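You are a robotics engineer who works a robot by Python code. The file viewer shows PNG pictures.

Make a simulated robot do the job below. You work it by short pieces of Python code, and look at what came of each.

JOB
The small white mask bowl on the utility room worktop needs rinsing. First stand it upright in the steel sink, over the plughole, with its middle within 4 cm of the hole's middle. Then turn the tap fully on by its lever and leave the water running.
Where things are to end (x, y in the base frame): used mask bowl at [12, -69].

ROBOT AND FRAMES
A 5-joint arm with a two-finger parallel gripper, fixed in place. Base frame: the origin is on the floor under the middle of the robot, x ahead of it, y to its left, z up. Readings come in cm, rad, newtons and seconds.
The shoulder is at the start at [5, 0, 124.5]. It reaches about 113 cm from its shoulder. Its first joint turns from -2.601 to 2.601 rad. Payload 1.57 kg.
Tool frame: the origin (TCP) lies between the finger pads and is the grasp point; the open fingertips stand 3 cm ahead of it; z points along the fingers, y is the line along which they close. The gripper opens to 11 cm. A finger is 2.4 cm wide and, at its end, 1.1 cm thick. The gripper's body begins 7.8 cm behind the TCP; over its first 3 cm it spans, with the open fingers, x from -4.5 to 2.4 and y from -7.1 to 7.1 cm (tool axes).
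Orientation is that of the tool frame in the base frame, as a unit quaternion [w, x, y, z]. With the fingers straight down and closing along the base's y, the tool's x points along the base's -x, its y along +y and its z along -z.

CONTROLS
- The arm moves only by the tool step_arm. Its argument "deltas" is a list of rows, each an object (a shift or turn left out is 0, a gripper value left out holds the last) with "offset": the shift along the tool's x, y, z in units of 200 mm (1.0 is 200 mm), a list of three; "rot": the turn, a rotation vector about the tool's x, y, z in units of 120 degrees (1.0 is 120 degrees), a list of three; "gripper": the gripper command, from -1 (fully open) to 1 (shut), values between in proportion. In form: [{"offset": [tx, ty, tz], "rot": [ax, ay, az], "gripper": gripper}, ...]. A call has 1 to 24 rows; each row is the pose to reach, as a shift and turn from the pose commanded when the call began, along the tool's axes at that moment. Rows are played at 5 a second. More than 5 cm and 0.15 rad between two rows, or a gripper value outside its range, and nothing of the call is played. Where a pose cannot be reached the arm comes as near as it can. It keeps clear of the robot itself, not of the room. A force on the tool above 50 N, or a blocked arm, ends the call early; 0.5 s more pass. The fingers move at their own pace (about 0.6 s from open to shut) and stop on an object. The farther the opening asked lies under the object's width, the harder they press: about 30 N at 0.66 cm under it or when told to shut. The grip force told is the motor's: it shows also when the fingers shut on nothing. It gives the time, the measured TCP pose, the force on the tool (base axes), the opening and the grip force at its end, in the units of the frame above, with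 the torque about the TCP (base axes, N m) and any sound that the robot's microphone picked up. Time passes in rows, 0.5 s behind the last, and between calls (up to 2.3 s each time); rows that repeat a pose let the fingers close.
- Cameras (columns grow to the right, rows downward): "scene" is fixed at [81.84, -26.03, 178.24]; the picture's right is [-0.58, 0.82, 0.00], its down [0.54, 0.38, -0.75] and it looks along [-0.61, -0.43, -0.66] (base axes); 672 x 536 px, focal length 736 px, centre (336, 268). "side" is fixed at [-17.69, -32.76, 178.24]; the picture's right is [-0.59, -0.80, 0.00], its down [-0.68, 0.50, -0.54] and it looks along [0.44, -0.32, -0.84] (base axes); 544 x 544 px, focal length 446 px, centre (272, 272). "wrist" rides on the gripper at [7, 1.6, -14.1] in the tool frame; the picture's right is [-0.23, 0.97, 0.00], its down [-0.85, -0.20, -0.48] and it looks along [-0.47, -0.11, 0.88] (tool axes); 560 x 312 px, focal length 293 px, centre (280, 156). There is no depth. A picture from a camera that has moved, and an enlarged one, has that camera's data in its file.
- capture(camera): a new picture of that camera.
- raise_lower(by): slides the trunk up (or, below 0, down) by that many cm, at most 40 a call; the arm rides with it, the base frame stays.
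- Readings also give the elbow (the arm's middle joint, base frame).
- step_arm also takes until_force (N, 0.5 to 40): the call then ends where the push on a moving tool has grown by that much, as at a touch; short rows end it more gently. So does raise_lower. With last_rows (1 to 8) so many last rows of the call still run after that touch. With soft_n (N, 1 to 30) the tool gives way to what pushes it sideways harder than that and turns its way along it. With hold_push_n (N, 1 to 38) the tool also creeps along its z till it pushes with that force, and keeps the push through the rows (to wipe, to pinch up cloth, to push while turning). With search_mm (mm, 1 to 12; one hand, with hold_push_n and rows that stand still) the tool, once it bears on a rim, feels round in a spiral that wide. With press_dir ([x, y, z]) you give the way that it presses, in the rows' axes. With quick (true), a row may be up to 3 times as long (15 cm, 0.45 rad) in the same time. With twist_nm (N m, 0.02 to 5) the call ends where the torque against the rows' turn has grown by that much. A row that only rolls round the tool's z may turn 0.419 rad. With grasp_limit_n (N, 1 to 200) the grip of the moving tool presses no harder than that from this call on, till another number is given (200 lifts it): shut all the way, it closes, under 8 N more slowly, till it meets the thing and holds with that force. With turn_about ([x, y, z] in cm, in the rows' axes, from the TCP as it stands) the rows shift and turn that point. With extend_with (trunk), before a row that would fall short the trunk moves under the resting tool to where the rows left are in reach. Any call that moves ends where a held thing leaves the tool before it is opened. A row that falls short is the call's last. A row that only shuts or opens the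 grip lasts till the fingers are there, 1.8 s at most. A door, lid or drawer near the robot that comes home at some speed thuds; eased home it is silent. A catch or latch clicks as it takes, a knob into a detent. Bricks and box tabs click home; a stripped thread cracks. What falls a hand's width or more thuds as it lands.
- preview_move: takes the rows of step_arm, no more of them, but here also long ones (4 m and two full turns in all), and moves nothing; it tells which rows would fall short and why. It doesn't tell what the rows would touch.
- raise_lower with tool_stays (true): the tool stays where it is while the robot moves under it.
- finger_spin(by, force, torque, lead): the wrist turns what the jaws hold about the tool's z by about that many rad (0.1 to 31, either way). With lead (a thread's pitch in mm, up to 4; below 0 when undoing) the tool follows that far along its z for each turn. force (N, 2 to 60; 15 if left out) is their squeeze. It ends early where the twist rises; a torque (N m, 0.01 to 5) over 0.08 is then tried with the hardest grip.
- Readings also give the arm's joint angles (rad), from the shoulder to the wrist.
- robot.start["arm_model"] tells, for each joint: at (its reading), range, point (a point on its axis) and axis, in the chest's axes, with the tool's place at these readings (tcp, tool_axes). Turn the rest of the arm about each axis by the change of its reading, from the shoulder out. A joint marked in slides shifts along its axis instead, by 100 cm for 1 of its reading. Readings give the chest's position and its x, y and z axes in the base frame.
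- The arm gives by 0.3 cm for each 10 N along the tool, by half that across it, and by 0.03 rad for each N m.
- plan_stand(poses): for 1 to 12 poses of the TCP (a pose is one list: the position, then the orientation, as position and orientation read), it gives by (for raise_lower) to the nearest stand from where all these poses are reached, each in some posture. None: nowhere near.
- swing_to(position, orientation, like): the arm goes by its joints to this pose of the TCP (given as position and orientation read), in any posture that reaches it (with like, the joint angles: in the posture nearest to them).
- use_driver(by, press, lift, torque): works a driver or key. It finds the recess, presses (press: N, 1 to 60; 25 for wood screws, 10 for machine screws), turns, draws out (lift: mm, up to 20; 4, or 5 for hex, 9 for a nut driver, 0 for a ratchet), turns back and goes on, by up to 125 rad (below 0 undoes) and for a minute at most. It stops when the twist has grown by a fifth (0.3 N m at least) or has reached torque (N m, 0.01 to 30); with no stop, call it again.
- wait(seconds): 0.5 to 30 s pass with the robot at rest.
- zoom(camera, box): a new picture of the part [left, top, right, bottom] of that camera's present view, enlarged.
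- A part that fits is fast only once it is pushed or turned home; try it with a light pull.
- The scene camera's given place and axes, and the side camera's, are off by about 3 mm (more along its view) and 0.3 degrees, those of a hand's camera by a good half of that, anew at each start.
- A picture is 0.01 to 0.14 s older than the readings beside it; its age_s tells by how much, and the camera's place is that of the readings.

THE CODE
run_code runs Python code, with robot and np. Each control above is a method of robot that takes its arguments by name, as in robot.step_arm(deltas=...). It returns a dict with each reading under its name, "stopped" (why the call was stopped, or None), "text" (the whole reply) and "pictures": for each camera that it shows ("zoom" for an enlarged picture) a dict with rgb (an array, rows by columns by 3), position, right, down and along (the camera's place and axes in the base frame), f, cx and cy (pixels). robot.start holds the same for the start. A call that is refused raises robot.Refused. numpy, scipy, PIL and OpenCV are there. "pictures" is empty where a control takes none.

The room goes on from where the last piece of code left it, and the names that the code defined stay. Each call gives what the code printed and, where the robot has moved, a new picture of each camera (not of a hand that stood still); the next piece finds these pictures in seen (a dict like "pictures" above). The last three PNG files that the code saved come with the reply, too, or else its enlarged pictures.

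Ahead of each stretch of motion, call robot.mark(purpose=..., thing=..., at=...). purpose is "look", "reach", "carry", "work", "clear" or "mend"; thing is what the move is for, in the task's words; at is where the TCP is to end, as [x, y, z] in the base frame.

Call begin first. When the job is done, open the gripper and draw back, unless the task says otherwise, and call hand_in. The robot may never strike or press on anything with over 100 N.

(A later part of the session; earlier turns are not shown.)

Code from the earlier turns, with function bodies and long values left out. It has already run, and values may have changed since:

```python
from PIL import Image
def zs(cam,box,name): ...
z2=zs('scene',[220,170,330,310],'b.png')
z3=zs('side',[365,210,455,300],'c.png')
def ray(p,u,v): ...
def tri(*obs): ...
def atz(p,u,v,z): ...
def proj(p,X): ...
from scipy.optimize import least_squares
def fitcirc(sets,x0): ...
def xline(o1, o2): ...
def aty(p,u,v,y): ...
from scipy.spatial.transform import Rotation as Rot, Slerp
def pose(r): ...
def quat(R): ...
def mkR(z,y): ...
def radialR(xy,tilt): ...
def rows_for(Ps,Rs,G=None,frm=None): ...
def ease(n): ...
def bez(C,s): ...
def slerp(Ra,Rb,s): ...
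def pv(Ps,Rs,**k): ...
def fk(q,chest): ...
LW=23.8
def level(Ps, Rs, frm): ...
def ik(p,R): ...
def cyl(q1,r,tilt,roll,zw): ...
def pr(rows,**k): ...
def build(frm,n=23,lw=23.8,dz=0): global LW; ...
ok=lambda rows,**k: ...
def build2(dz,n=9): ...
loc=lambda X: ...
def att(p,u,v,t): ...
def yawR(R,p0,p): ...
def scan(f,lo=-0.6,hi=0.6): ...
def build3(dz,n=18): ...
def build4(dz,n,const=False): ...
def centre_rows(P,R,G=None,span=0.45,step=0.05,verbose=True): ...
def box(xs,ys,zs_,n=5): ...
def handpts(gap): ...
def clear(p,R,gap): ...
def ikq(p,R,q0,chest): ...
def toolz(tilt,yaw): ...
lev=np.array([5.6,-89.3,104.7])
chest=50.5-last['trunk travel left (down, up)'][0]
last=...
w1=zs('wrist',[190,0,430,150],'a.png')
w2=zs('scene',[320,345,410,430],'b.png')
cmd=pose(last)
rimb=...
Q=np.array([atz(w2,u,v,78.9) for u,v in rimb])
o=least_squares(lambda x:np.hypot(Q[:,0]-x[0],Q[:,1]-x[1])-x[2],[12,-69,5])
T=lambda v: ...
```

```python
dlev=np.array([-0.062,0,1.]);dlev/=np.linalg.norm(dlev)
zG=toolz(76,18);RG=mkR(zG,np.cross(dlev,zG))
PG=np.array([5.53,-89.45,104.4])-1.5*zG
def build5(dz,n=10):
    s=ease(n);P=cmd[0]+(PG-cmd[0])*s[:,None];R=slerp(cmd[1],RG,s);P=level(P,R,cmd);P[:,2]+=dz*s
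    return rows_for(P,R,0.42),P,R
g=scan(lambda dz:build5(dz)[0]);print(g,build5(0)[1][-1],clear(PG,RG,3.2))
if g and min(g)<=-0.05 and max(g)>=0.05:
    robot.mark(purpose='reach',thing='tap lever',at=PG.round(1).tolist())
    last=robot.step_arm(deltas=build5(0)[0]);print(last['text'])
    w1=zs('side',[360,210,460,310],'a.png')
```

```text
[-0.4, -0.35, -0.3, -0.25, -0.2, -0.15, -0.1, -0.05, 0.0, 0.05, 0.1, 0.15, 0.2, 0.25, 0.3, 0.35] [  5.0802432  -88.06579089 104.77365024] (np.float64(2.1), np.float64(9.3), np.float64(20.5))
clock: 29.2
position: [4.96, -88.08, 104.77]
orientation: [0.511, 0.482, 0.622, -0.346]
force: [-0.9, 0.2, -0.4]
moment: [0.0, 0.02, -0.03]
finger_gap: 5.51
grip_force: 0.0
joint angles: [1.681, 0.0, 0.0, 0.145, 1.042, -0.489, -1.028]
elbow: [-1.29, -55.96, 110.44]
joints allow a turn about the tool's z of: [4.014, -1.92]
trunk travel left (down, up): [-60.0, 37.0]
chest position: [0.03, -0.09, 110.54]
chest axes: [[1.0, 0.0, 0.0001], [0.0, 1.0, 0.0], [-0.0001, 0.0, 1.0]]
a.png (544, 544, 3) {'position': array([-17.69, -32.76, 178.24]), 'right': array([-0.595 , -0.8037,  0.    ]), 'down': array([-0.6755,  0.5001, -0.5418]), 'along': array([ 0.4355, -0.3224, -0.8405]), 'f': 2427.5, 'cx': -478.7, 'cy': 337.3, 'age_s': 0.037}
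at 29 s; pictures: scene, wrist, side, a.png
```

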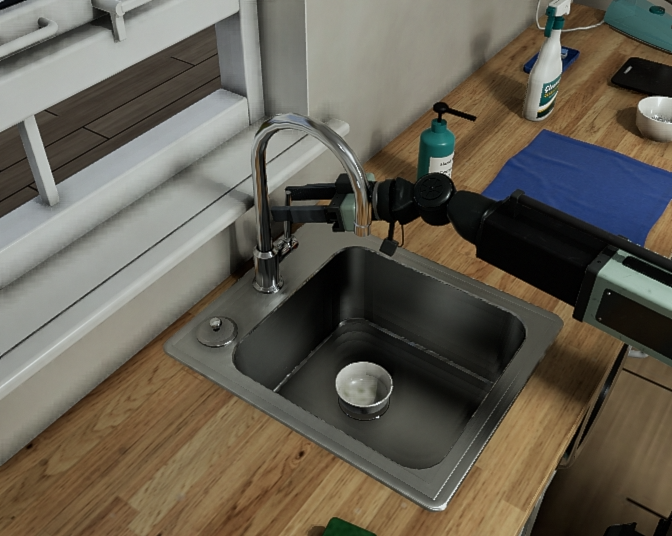

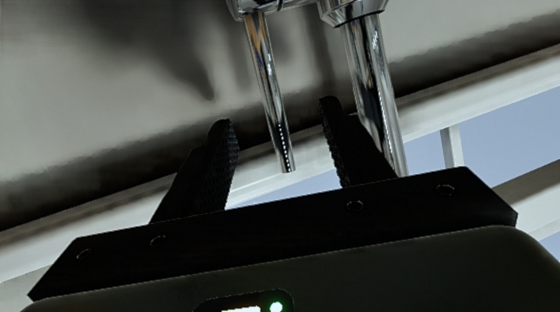

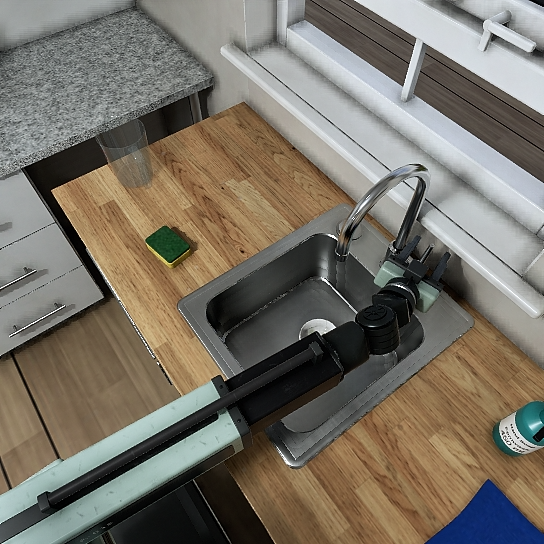

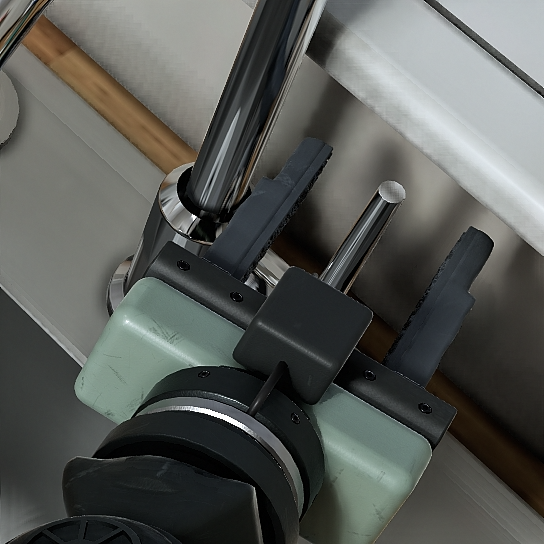

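```python
last=robot.step_arm(deltas=[{'gripper':1}],grasp_limit_n=18);print(last['text'])
w1=zs('side',[360,210,460,310],'a.png')
w2=zs('scene',[240,170,340,280],'b.png')
```

```text
clock: 31.4
position: [5.11, -87.95, 104.89]
orientation: [0.511, 0.482, 0.622, -0.346]
force: [1.8, 1.3, 1.4]
mean force: [1.24, 0.67, 0.21]
moment: [-0.04, -0.02, 0.1]
finger_gap: 1.14
grip_force: 17.9
joint angles: [1.677, 0.0, 0.0, 0.143, 1.031, -0.483, -1.018]
elbow: [-0.73, -56.11, 110.54]
joints allow a turn about the tool's z of: [4.014, -1.92]
trunk travel left (down, up): [-60.0, 37.0]
chest position: [0.05, -0.07, 110.54]
chest axes: [[1.0, 0.0, -0.0001], [0.0, 1.0, -0.0002], [0.0001, 0.0002, 1.0]]
a.png (544, 544, 3) {'position': array([-17.69, -32.76, 178.24]), 'right': array([-0.595 , -0.8037,  0.    ]), 'down': array([-0.6755,  0.5001, -0.5418]), 'along': array([ 0.4355, -0.3224, -0.8405]), 'f': 2427.5, 'cx': -478.7, 'cy': 337.3, 'age_s': 0.048}
b.png (536, 672, 3) {'position': array([ 81.84, -26.03, 178.24]), 'right': array([-0.5756,  0.8177,  0.    ]), 'down': array([ 0.5406,  0.3806, -0.7503]), 'along': array([-0.6135, -0.4319, -0.6611]), 'f': 3587.9, 'cx': 560.1, 'cy': 477.5, 'age_s': 0.035}
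at 31 s; pictures: scene, wrist, side, a.png, b.png
```

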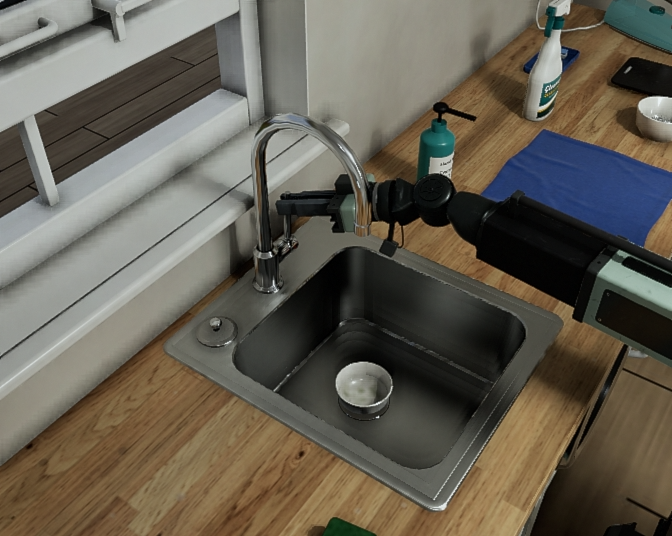

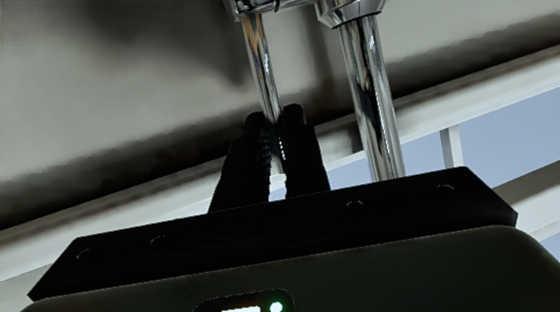

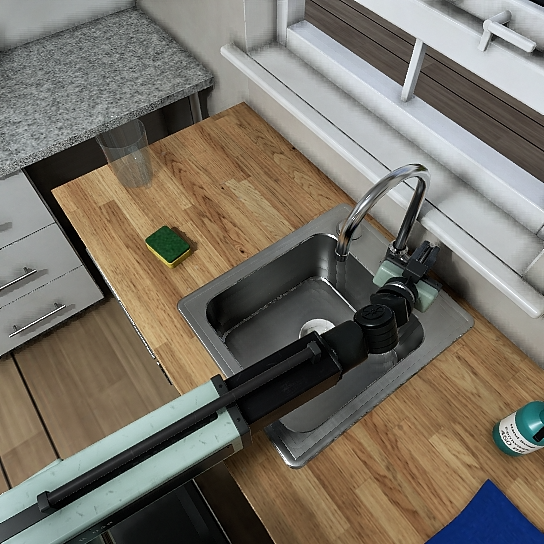

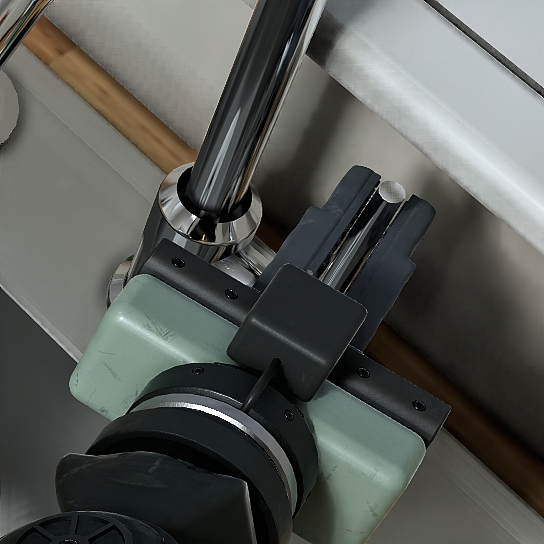

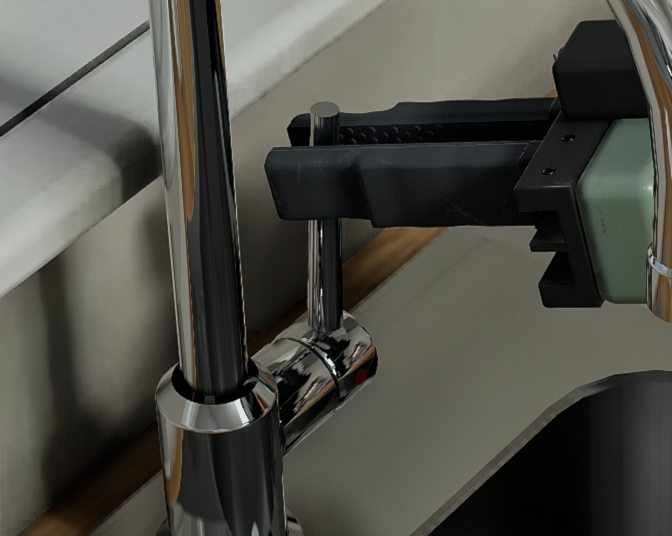

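```python
cmd=pose(last);grip0=cmd
robot.mark(purpose='work',thing='tap lever',at=(cmd[0]+[-0.5,0.5,0]).round(1).tolist())
P=[cmd[0]+np.array([-0.5,0.5,0])*s for s in (0.33,0.67,1)]
last=robot.step_arm(deltas=rows_for(P,[cmd[1]]*3),until_force=11);print(last['text'])
w3=zs('side',[360,210,460,310],'a.png')
w4=zs('scene',[240,170,340,280],'b.png')
```

```text
clock: 32.6
position: [5.1, -87.91, 104.89]
orientation: [0.512, 0.48, 0.624, -0.345]
force: [2.7, 2.9, 0.3]
moment: [-0.12, 0.01, 0.07]
finger_gap: 1.14
grip_force: 18.0
joint angles: [1.679, 0.0, 0.0, 0.143, 1.04, -0.489, -1.03]
elbow: [-1.08, -55.9, 110.5]
joints allow a turn about the tool's z of: [4.014, -1.92]
trunk travel left (down, up): [-60.0, 37.0]
chest position: [0.05, -0.1, 110.54]
chest axes: [[1.0, 0.0, -0.0001], [0.0, 1.0, 0.0001], [0.0001, -0.0001, 1.0]]
stopped in row 3: the force on the tool changed by as much as was asked; the commanded pose now lies on the row's line, as far along as the tool got
a.png (544, 544, 3) {'position': array([-17.69, -32.76, 178.24]), 'right': array([-0.595 , -0.8037,  0.    ]), 'down': array([-0.6755,  0.5001, -0.5418]), 'along': array([ 0.4355, -0.3224, -0.8405]), 'f': 2427.5, 'cx': -478.7, 'cy': 337.3, 'age_s': 0.017}
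b.png (536, 672, 3) {'position': array([ 81.84, -26.03, 178.24]), 'right': array([-0.5756,  0.8177,  0.    ]), 'down': array([ 0.5406,  0.3806, -0.7503]), 'along': array([-0.6135, -0.4319, -0.6611]), 'f': 3587.9, 'cx': 560.1, 'cy': 477.5, 'age_s': 0.037}
at 33 s; pictures: scene, wrist, side, a.png, b.png
```

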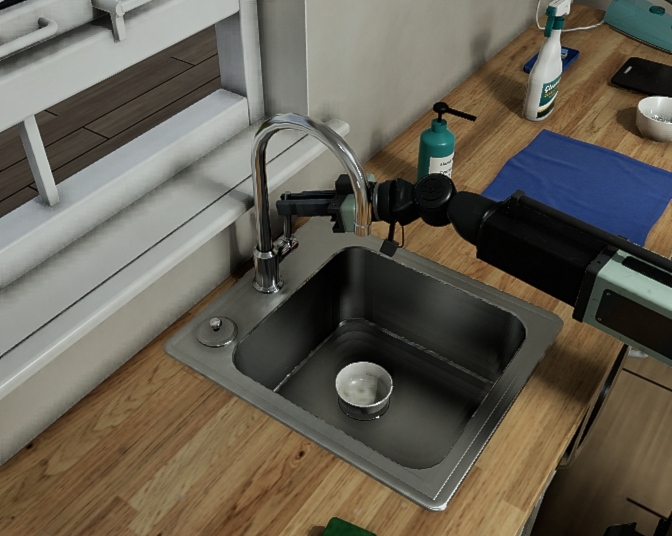

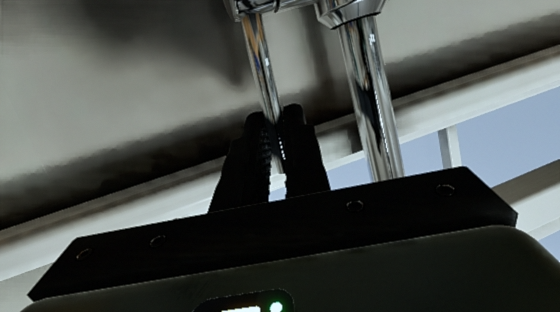

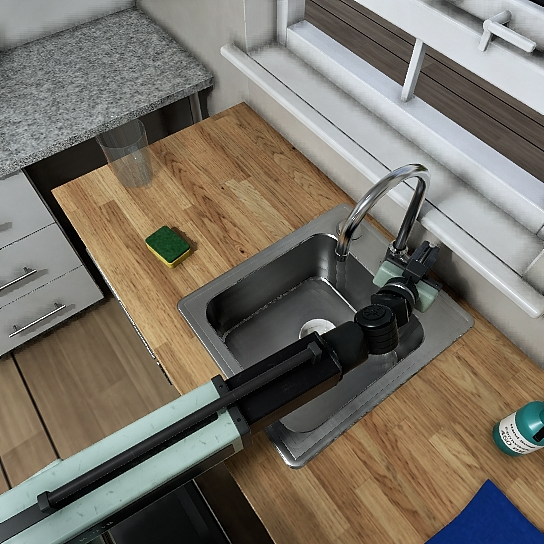

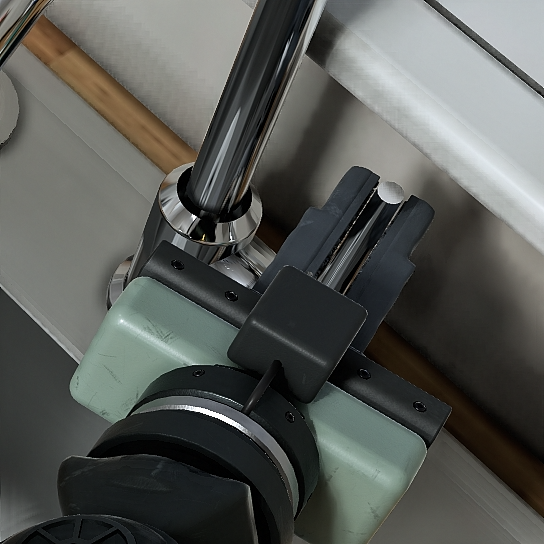

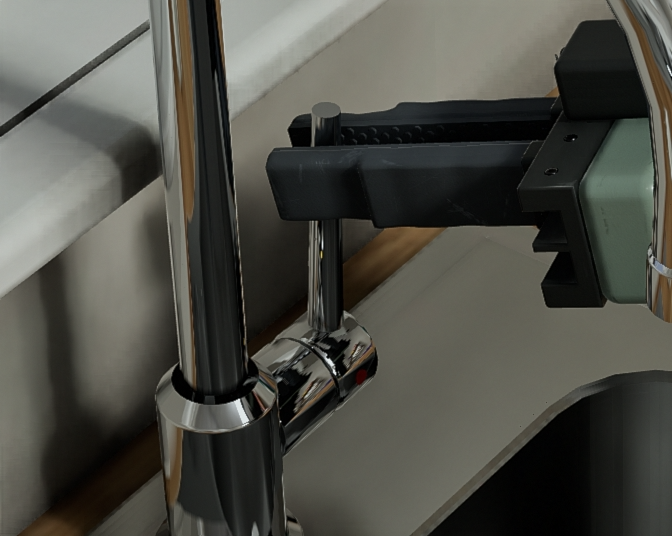

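```python
cmd=pose(last)
T=lambda v:cmd[0]+cmd[1].apply(v)
print('scene pred tip corners',proj(w4,T([-1.2,1.67,3])),proj(w4,T([1.2,1.67,3])),'seen (270,153),(277,219)')
print('side pred',proj(w3,T([-1.2,1.67,3])),proj(w3,T([-1.2,-1.67,3])),'seen (356,165),(435,207)')
print('red dot',tri((w4,362,376),(z3,269,393)),'finger corner',tri((w4,269,152),(w3,356,164)),T([-1.2,1.67,3]).round(2))
piv=np.array([6.0,-89.45,96.65]);G0=T([0,0,1.55]);zw=cmd[0][2]-LW*cmd[1].apply([0,0,1])[2]
c0=cmd[1].apply([0,1,0]);print(G0,zw)
def arc(th):
    Q=Rot.from_rotvec([-np.radians(th),0,0]);G=piv+Q.apply(G0-piv);d=Q.apply(dlev)
    c=Rot.from_rotvec(-d*np.radians(18)*np.clip((th-55)/30,0,1)).apply(Q.apply(c0))
    zz=(G[2]-zw)/(LW+1.55);h=np.sqrt(1-zz*zz)
    a=least_squares(lambda a:[np.array([h*np.sin(a[0]),-h*np.cos(a[0]),zz])@c],[0.2]).x[0]
    z=np.array([h*np.sin(a),-h*np.cos(a),zz]);return G-1.55*z,mkR(z,c),np.degrees(a)
for th in range(0,91,10):
    p,R,yw=arc(th);H=p+R.apply(handpts(1.1))
    print(th,p.round(1),round(yw,1),np.array(clear(p,R,1.1)),'stream',np.hypot(H[:,0]-12,H[:,1]+70.4).min().round(1),np.round(ikq(p,R,last['joint angles'],110.5)[0],2))
ths=np.r_[2,5,np.arange(9,90,4)]
A=[arc(t) for t in ths];rows=rows_for([a[0] for a in A],[a[1] for a in A]);print(len(rows),pr(rows))
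```

```text
scene pred tip corners [265.56669629 181.59243111] [283.41961145 241.69245781] seen (270,153),(277,219)
side pred [358.21437633 163.06641973] [439.38305397 208.65504892] seen (356,165),(435,207)
red dot (array([  6.19, -87.6 ,  97.03]), [0.27, 0.27]) finger corner (array([  7.43, -90.1 , 106.37]), [0.37, 0.37]) [  7.63 -90.46 105.44]
[  5.57660241 -89.33787466 104.52050832] 110.56348515652708
0 [  5.1 -87.9 104.9] 18.5 [ 3.1  9.3 20.5] stream 6.4 [ 1.68  0.    0.    0.14  1.04 -0.49 -1.03]
10 [  5.1 -86.5 104.8] 18.0 [ 3.   9.1 20.2] stream 5.6 [ 1.68  0.    0.    0.13  1.02 -0.49 -1.07]
20 [  5.1 -85.2 104.4] 17.0 [ 3.2  8.8 19.9] stream 4.9 [ 1.67  0.    0.    0.12  0.97 -0.47 -1.07]
30 [  5.2 -84.  103.8] 15.4 [ 3.7  8.7 19.5] stream 4.0 [ 1.67  0.    0.    0.1   0.88 -0.46 -1.03]
40 [  5.2 -82.9 103.1] 13.0 [ 4.3  8.6 19.1] stream 3.1 [ 1.65  0.    0.    0.09  0.74 -0.44 -0.95]
50 [  5.3 -81.9 102.2] 10.0 [ 4.3  7.7 18.6] stream 2.2 [ 1.63  0.    0.    0.08  0.55 -0.43 -0.8 ]
60 [  5.4 -81.2 101.1] 5.8 [ 3.7  6.6 18.2] stream 1.3 [ 1.6   0.    0.    0.07  0.29 -0.43 -0.52]
70 [  5.5 -80.6  99.9] 3.0 [ 3.5  5.6 17.9] stream 0.8 [ 1.58  0.    0.    0.07  0.12 -0.47 -0.27]
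80 [  5.5 -80.3  98.7] 3.0 [ 4.1  4.6 17.8] stream 1.0 [ 1.58  0.    0.    0.08  0.1  -0.53 -0.16]
90 [  5.5 -80.3  97.4] 3.9 [ 4.7  3.4 17.6] stream 1.2 [ 1.59  0.    0.    0.09  0.12 -0.59 -0.14]
23 every row is in reach
at 33 s; pictures: scene, wrist, side
```

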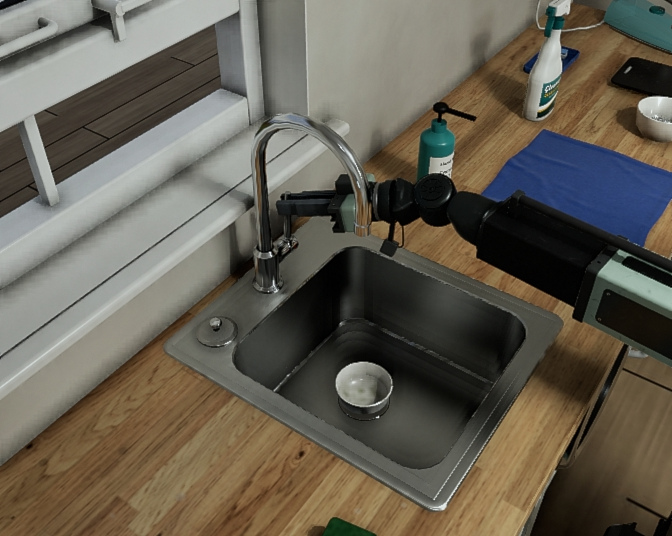

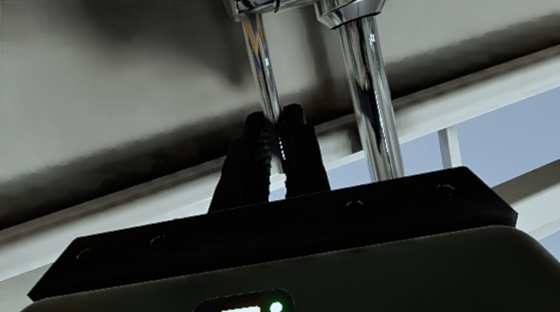

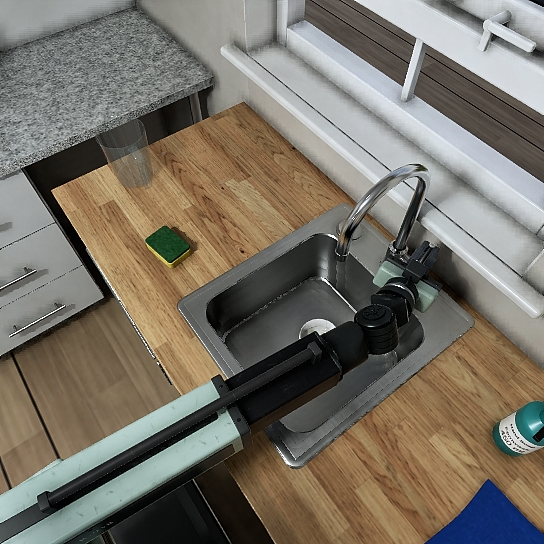

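```python
piv=np.array([6.0,-89.5,96.15])
ths=np.r_[2,5,np.arange(9,50,4),52]
A=[arc(t) for t in ths];rows=rows_for([a[0] for a in A],[a[1] for a in A]);print(pr(rows))
robot.mark(purpose='work',thing='tap lever',at=A[-1][0].round(1).tolist())
last=robot.step_arm(deltas=rows,until_force=14);print(last['text'])
def levang(r):
    p,R=pose(r);G=p+R.apply([0,0,1.55]);d=G-piv;d0=G0-piv
    return round(np.degrees(np.arctan2(d[1],d[2])-np.arctan2(d0[1],d0[2])),1),np.hypot(d[1],d[2]).round(2),G.round(2)
print(levang(last),A[-1][0])
w3=zs('side',[330,200,460,330],'a.png')
w4=zs('scene',[240,170,420,320],'b.png')
```

```text
every row is in reach
clock: 36.2
position: [4.93, -82.05, 102.47]
orientation: [0.417, 0.465, 0.672, -0.398]
force: [-3.0, 2.3, -0.1]
moment: [0.26, -0.2, 0.17]
finger_gap: 1.15
grip_force: 18.0
joint angles: [1.646, 0.0, 0.0, 0.082, 0.656, -0.438, -0.86]
elbow: [1.24, -50.14, 110.39]
joints allow a turn about the tool's z of: [3.84, -2.094]
trunk travel left (down, up): [-60.0, 37.0]
chest position: [0.0, -0.12, 110.52]
chest axes: [[1.0, 0.0, 0.0004], [0.0, 1.0, 0.0003], [-0.0004, -0.0003, 1.0]]
stopped in row 14: the force on the tool changed by as much as was asked; the commanded pose now lies on the row's line, as far along as the tool got
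(np.float64(45.0), np.float64(8.36), array([  5.22, -83.48, 101.95])) [  5.34813183 -81.38258186 101.74965306]
a.png (544, 544, 3) {'position': array([-17.69, -32.76, 178.24]), 'right': array([-0.595 , -0.8037,  0.    ]), 'down': array([-0.6755,  0.5001, -0.5418]), 'along': array([ 0.4355, -0.3224, -0.8405]), 'f': 1867.3, 'cx': -242.7, 'cy': 301.3, 'age_s': 0.033}
b.png (536, 672, 3) {'position': array([ 81.84, -26.03, 178.24]), 'right': array([-0.5756,  0.8177,  0.    ]), 'down': array([ 0.5406,  0.3806, -0.7503]), 'along': array([-0.6135, -0.4319, -0.6611]), 'f': 2631.1, 'cx': 357.4, 'cy': 350.2, 'age_s': 0.02}
at 36 s; pictures: scene, wrist, side, a.png, b.png
```

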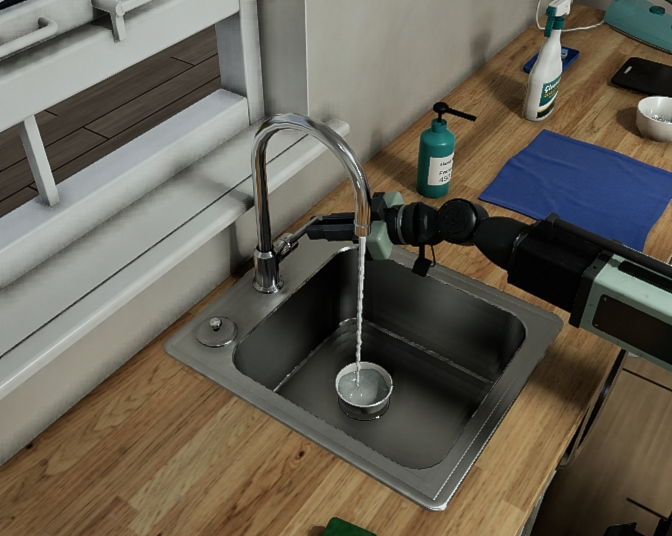

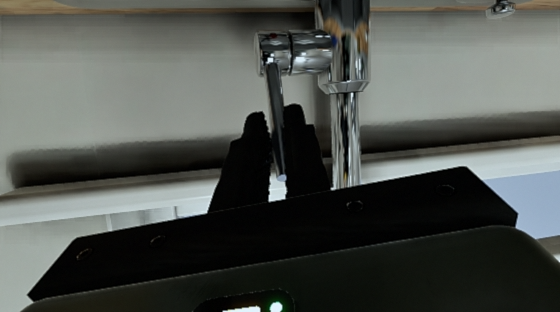

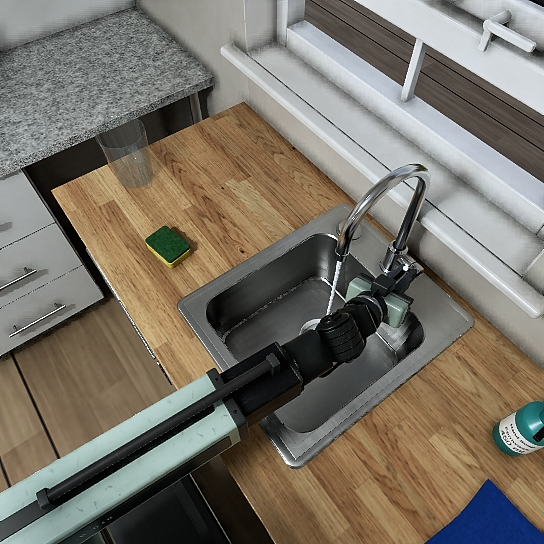

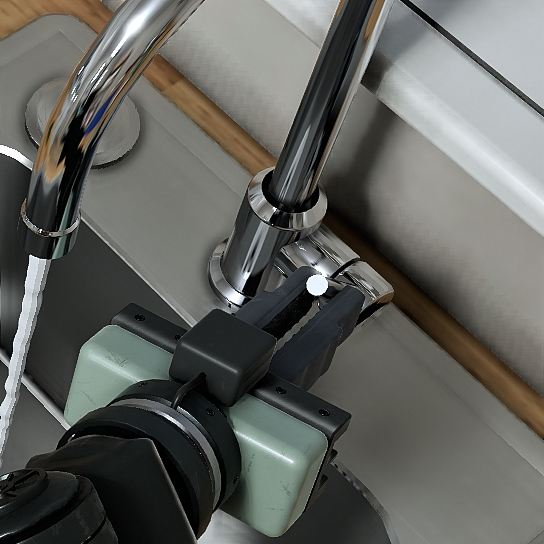

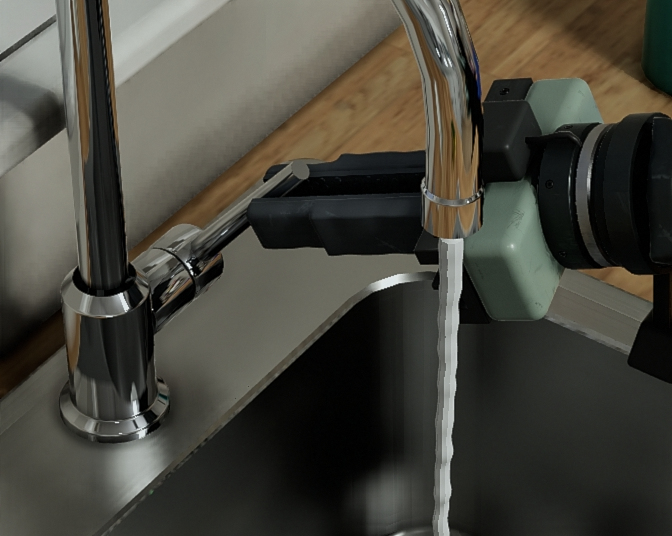

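```python
def tipang(a,b):
    t=tri(a,b)[0];return t,np.degrees(np.arctan2(t[1]+89.27,t[2]-96.98)).round(1),np.hypot(t[1]+89.27,t[2]-96.98).round(2)
print('tip',tipang((w4,301,171),(w3,317,286)))
cmd=pose(last)
a0=arc(45.0)
A=[arc(t) for t in (46.5,48.2,48.2,48.2)]
rows=rows_for([a[0] for a in A],[a[1] for a in A],frm=a0[:2]);print(pr(rows))
robot.mark(purpose='work',thing='tap lever',at=(cmd[0]+A[-1][0]-a0[0]).round(1).tolist())
last=robot.step_arm(deltas=rows);print(last['text']);print(levang(last))
w5=zs('side',[330,200,460,330],'a.png')
w6=zs('scene',[240,170,420,320],'b.png')
```

```text
tip (array([  5.38, -82.77, 105.  ]), np.float64(39.0), np.float64(10.32))
every row is in reach
clock: 37.1
position: [4.96, -82.01, 102.45]
orientation: [0.409, 0.466, 0.672, -0.405]
force: [-1.3, -5.7, 2.8]
mean force: [-2.06, -4.74, 1.63]
moment: [-0.03, -0.28, 0.08]
finger_gap: 1.18
grip_force: 19.1
joint angles: [1.639, 0.0, 0.0, 0.08, 0.606, -0.424, -0.826]
elbow: [1.72, -49.94, 110.54]
joints allow a turn about the tool's z of: [3.84, -2.094]
trunk travel left (down, up): [-60.0, 37.0]
chest position: [0.01, -0.11, 110.55]
chest axes: [[1.0, 0.0, 0.0003], [0.0, 1.0, 0.0002], [-0.0003, -0.0002, 1.0]]
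(np.float64(45.2), np.float64(8.37), array([  5.23, -83.44, 101.93]))
a.png (544, 544, 3) {'position': array([-17.69, -32.76, 178.24]), 'right': array([-0.595 , -0.8037,  0.    ]), 'down': array([-0.6755,  0.5001, -0.5418]), 'along': array([ 0.4355, -0.3224, -0.8405]), 'f': 1867.3, 'cx': -242.7, 'cy': 301.3, 'age_s': 0.046}
b.png (536, 672, 3) {'position': array([ 81.84, -26.03, 178.24]), 'right': array([-0.5756,  0.8177,  0.    ]), 'down': array([ 0.5406,  0.3806, -0.7503]), 'along': array([-0.6135, -0.4319, -0.6611]), 'f': 2631.1, 'cx': 357.4, 'cy': 350.2, 'age_s': 0.042}
at 37 s; pictures: scene, wrist, side, a.png, b.png
```

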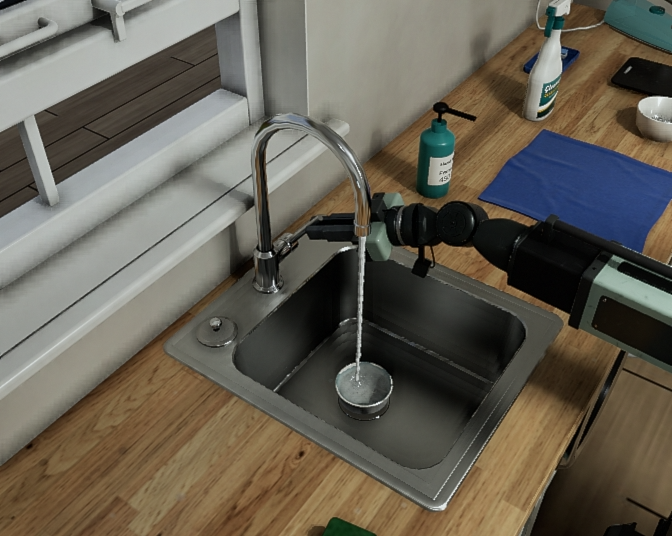

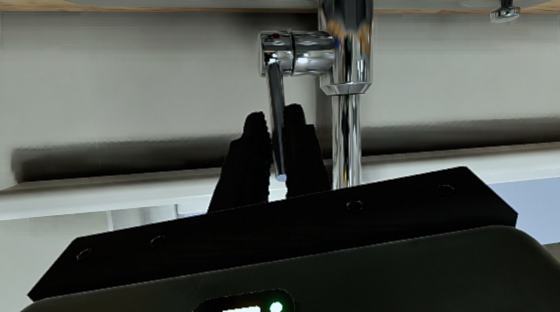

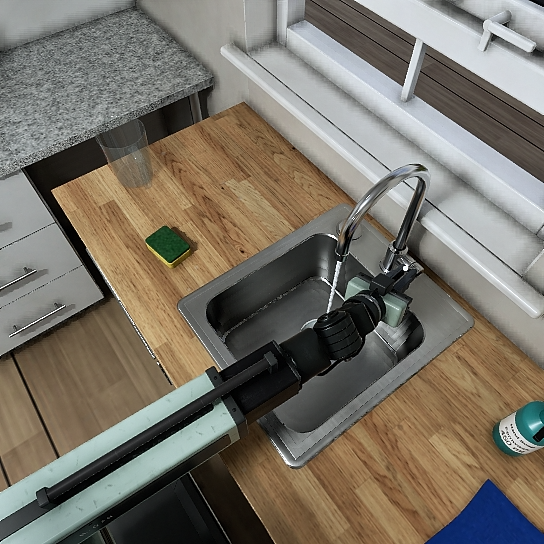

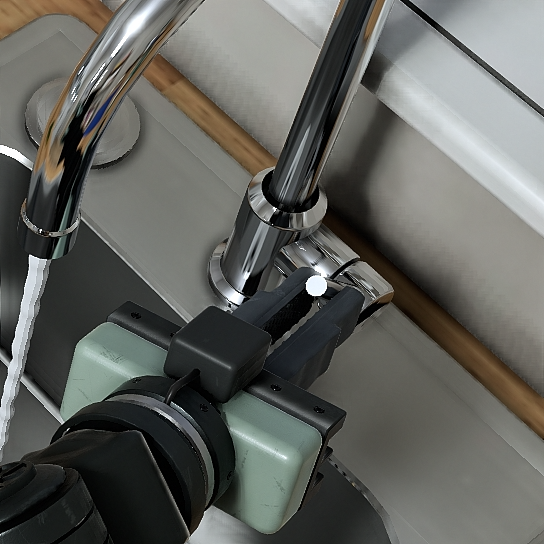

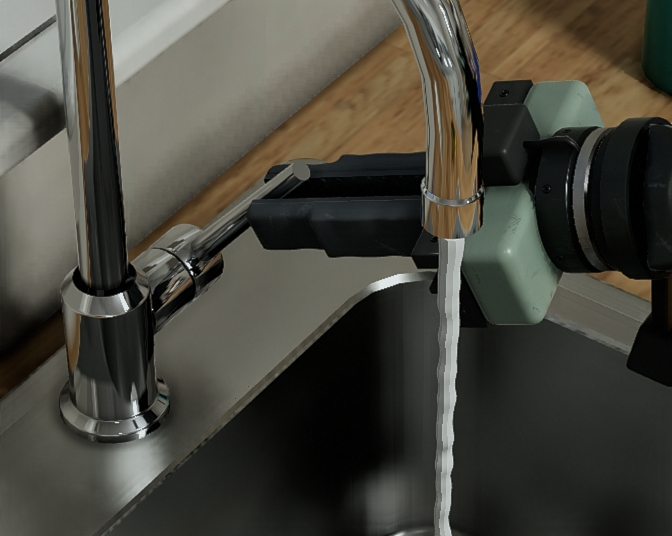

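```python
cmd=pose(last)
t=np.array([0,np.cos(np.radians(40)),-np.sin(np.radians(40))])
a0=arc(48.2);A=[arc(x) for x in (50,51.6,51.6,51.6)]
rows=rows_for([a[0] for a in A],[a[1] for a in A],frm=a0[:2])
last=robot.step_arm(deltas=rows);print(last['text']);print(levang(last))
w5=zs('side',[330,200,460,330],'a.png')
w6=zs('scene',[240,170,420,320],'b.png')
```

```text
clock: 38.2
position: [5.05, -81.67, 102.23]
orientation: [0.398, 0.47, 0.673, -0.41]
force: [-4.2, -7.8, 9.1]
mean force: [-3.54, -8.0, 9.64]
moment: [-0.2, -0.18, -0.03]
finger_gap: 1.18
grip_force: 19.3
joint angles: [1.628, 0.0, 0.0, 0.079, 0.527, -0.414, -0.757]
elbow: [2.22, -49.86, 110.2]
joints allow a turn about the tool's z of: [3.665, -2.269]
trunk travel left (down, up): [-60.0, 37.0]
chest position: [-0.02, -0.09, 110.54]
chest axes: [[1.0, 0.0, 0.0005], [0.0, 1.0, 0.0], [-0.0005, 0.0, 1.0]]
(np.float64(48.0), np.float64(8.46), array([  5.28, -83.1 , 101.69]))
a.png (544, 544, 3) {'position': array([-17.69, -32.76, 178.24]), 'right': array([-0.595 , -0.8037,  0.    ]), 'down': array([-0.6755,  0.5001, -0.5418]), 'along': array([ 0.4355, -0.3224, -0.8405]), 'f': 1867.3, 'cx': -242.7, 'cy': 301.3, 'age_s': 0.041}
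b.png (536, 672, 3) {'position': array([ 81.84, -26.03, 178.24]), 'right': array([-0.5756,  0.8177,  0.    ]), 'down': array([ 0.5406,  0.3806, -0.7503]), 'along': array([-0.6135, -0.4319, -0.6611]), 'f': 2631.1, 'cx': 357.4, 'cy': 350.2, 'age_s': 0.027}
at 39 s; pictures: scene, wrist, side, a.png, b.png
```

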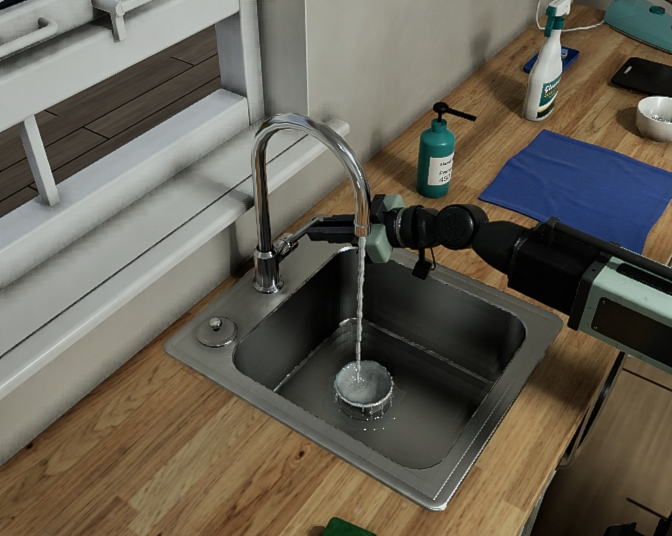

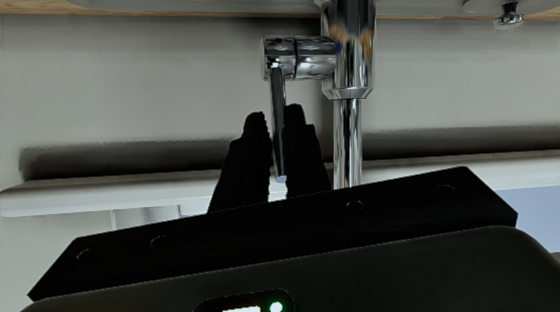

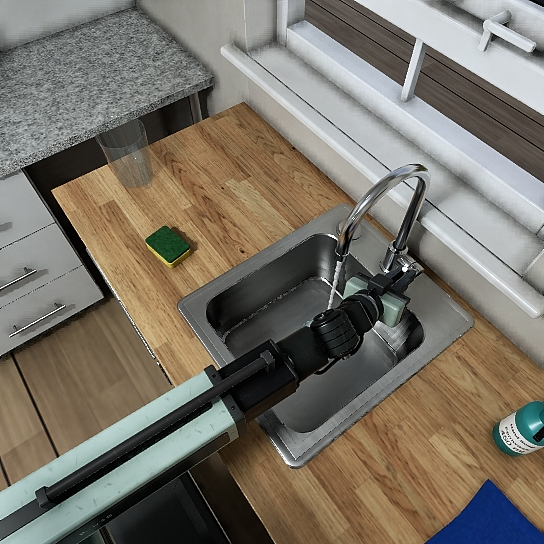

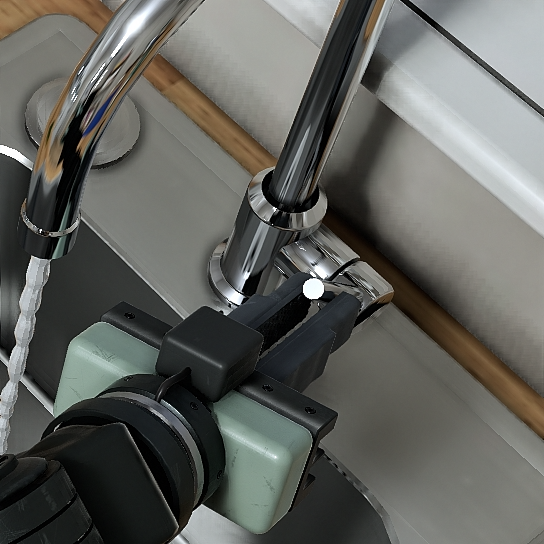

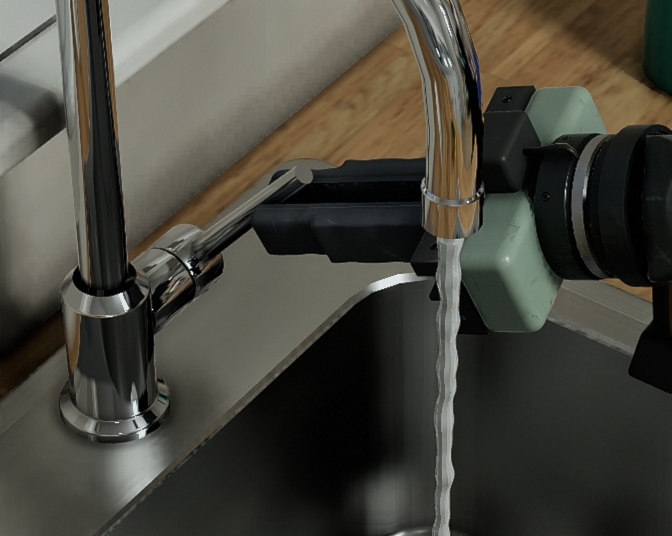

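```python
cmd=pose(last)
print('tip',tipang((w6,304,175),(w5,313.5,289)))
th0=40.5
d1=Rot.from_rotvec([-np.radians(th0),0,0]).apply(dlev)
for s_ in (5,6,7,8,9,10,10.5): print(s_,cmd[1].inv().apply(piv+s_*d1-cmd[0]).round(2))
anc=cmd[1].inv().apply(piv+7.6*d1-cmd[0]);anc[1]=0
G1=cmd[0]+cmd[1].apply(anc);R1=cmd[1];zw=cmd[0][2]-LW*R1.apply([0,0,1])[2]
def arc2(th):
    Q=Rot.from_rotvec([-np.radians(th-th0),0,0]);G=piv+Q.apply(G1-piv);d=Q.apply(d1)
    Rb=Rot.from_rotvec(-d*np.radians(18)*np.clip((th-57)/30,0,1))*Q*R1
    f=lambda a:[(G+(Rb*Rot.from_rotvec([0,a[0],0])).apply(np.array([0,0,-LW])-anc))[2]-zw]
    a=least_squares(f,[0.]).x[0];R=Rb*Rot.from_rotvec([0,a,0]);return G-R.apply(anc),R
for th in (40.5,45,50,60,70,80,90):
    p,R=arc2(th);H=p+R.apply(handpts(1.1))
    print(th,p.round(1),np.array(clear(p,R,1.1)),'stream',np.hypot(H[:,0]-12,H[:,1]+70.4).min().round(1),np.round(ikq(p,R,last['joint angles'],110.5)[0],2))
A=[arc2(t) for t in np.arange(42.5,65,2)];rows=rows_for([a[0] for a in A],[a[1] for a in A]);print(pr(rows))
w7=zs('wrist',[200,10,400,200],'a.png')
```

```text
tip (array([  5.4 , -82.6 , 104.87]), np.float64(40.2), np.float64(10.33))
5 [0.54 0.   5.14]
6 [ 0.06 -0.05  4.26]
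7 [-0.43 -0.1   3.39]
8 [-0.91 -0.15  2.52]
9 [-1.4  -0.2   1.65]
10 [-1.88 -0.25  0.77]
10.5 [-2.13 -0.28  0.34]
40.5 [  5.  -81.7 102.2] [ 4.5  7.8 18.6] stream 2.3 [ 1.63  0.    0.    0.08  0.53 -0.41 -0.76]
45 [  5.1 -81.2 101.9] [ 4.2  7.4 18.4] stream 1.9 [ 1.62  0.    0.    0.07  0.44 -0.41 -0.69]
50 [  5.2 -80.8 101.4] [ 4.   7.  18.3] stream 1.5 [ 1.61  0.    0.    0.07  0.33 -0.41 -0.59]
60 [  5.4 -80.  100.5] [ 3.5  6.2 17.9] stream 0.6 [ 1.58  0.    0.    0.06  0.09 -0.44 -0.34]
70 [  5.6 -79.5  99.4] [ 3.3  5.5 17.6] stream 0.1 [ 1.56  0.    0.    0.06 -0.05 -0.48 -0.1 ]
80 [  5.6 -79.2  98.3] [ 3.7  4.8 17.6] stream 0.2 [ 1.56  0.    0.    0.07 -0.03 -0.54 -0.01]
90 [  5.6 -79.1  97.1] [ 4.5  4.1 17.3] stream 0.6 [ 1.57  0.    0.    0.07  0.04 -0.6  -0.02]
every row is in reach
a.png (312, 560, 3) {'position': array([  2.88, -66.05, 100.35]), 'right': array([0.9886, 0.1466, 0.0341]), 'down': array([-0.0545,  0.137 ,  0.989 ]), 'along': array([ 0.1403, -0.9797,  0.1435]), 'f': 481.6, 'cx': 247.2, 'cy': 239.7, 'age_s': 0.042}
at 39 s; pictures: scene, wrist, side, a.png
```

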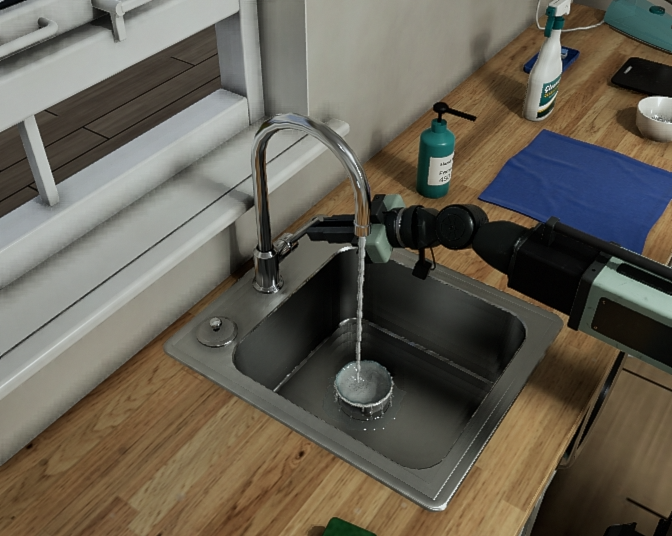

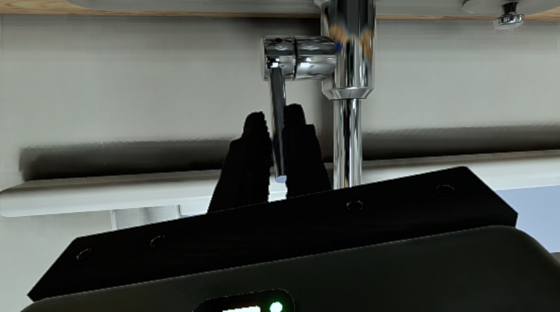

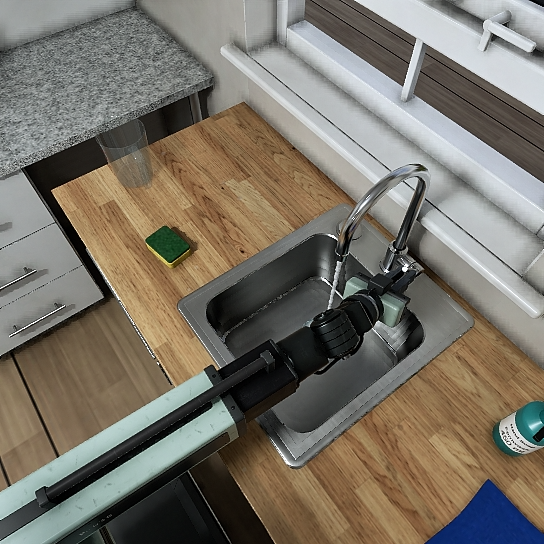

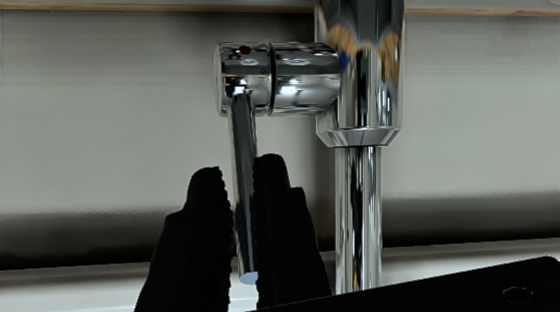

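```python
robot.mark(purpose='clear',thing='tap lever',at=cmd[0].round(1).tolist())
last=robot.step_arm(deltas=[{'gripper':0.5}],grasp_limit_n=200);print(last['text'])
w8=zs('side',[330,200,460,330],'a.png')
w9=zs('scene',[240,170,420,320],'b.png')
ims=[np.array(Image.fromarray(w['rgb']).crop((250,140,350,220)).resize((400,320),Image.LANCZOS)) for w in (w4,w6,w9)]
Image.fromarray(np.hstack(ims)).save('c.png')
```

```text
clock: 39.5
position: [5.03, -81.68, 102.21]
orientation: [0.4, 0.47, 0.673, -0.408]
force: [-0.3, -1.0, -0.1]
mean force: [-0.43, -0.33, 0.54]
moment: [-0.01, 0.04, 0.01]
finger_gap: 2.77
grip_force: 0.1
joint angles: [1.632, 0.0, 0.0, 0.079, 0.546, -0.419, -0.771]
elbow: [1.86, -49.89, 110.62]
joints allow a turn about the tool's z of: [0.0, 0.0]
trunk travel left (down, up): [-60.0, 37.0]
chest position: [0.03, -0.09, 110.54]
chest axes: [[1.0, 0.0, 0.0001], [0.0, 1.0, 0.0], [-0.0001, 0.0, 1.0]]
a.png (544, 544, 3) {'position': array([-17.69, -32.76, 178.24]), 'right': array([-0.595 , -0.8037,  0.    ]), 'down': array([-0.6755,  0.5001, -0.5418]), 'along': array([ 0.4355, -0.3224, -0.8405]), 'f': 1867.3, 'cx': -242.7, 'cy': 301.3, 'age_s': 0.046}
b.png (536, 672, 3) {'position': array([ 81.84, -26.03, 178.24]), 'right': array([-0.5756,  0.8177,  0.    ]), 'down': array([ 0.5406,  0.3806, -0.7503]), 'along': array([-0.6135, -0.4319, -0.6611]), 'f': 2631.1, 'cx': 357.4, 'cy': 350.2, 'age_s': 0.033}
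at 40 s; pictures: scene, wrist, side, a.png, b.png, c.png
```

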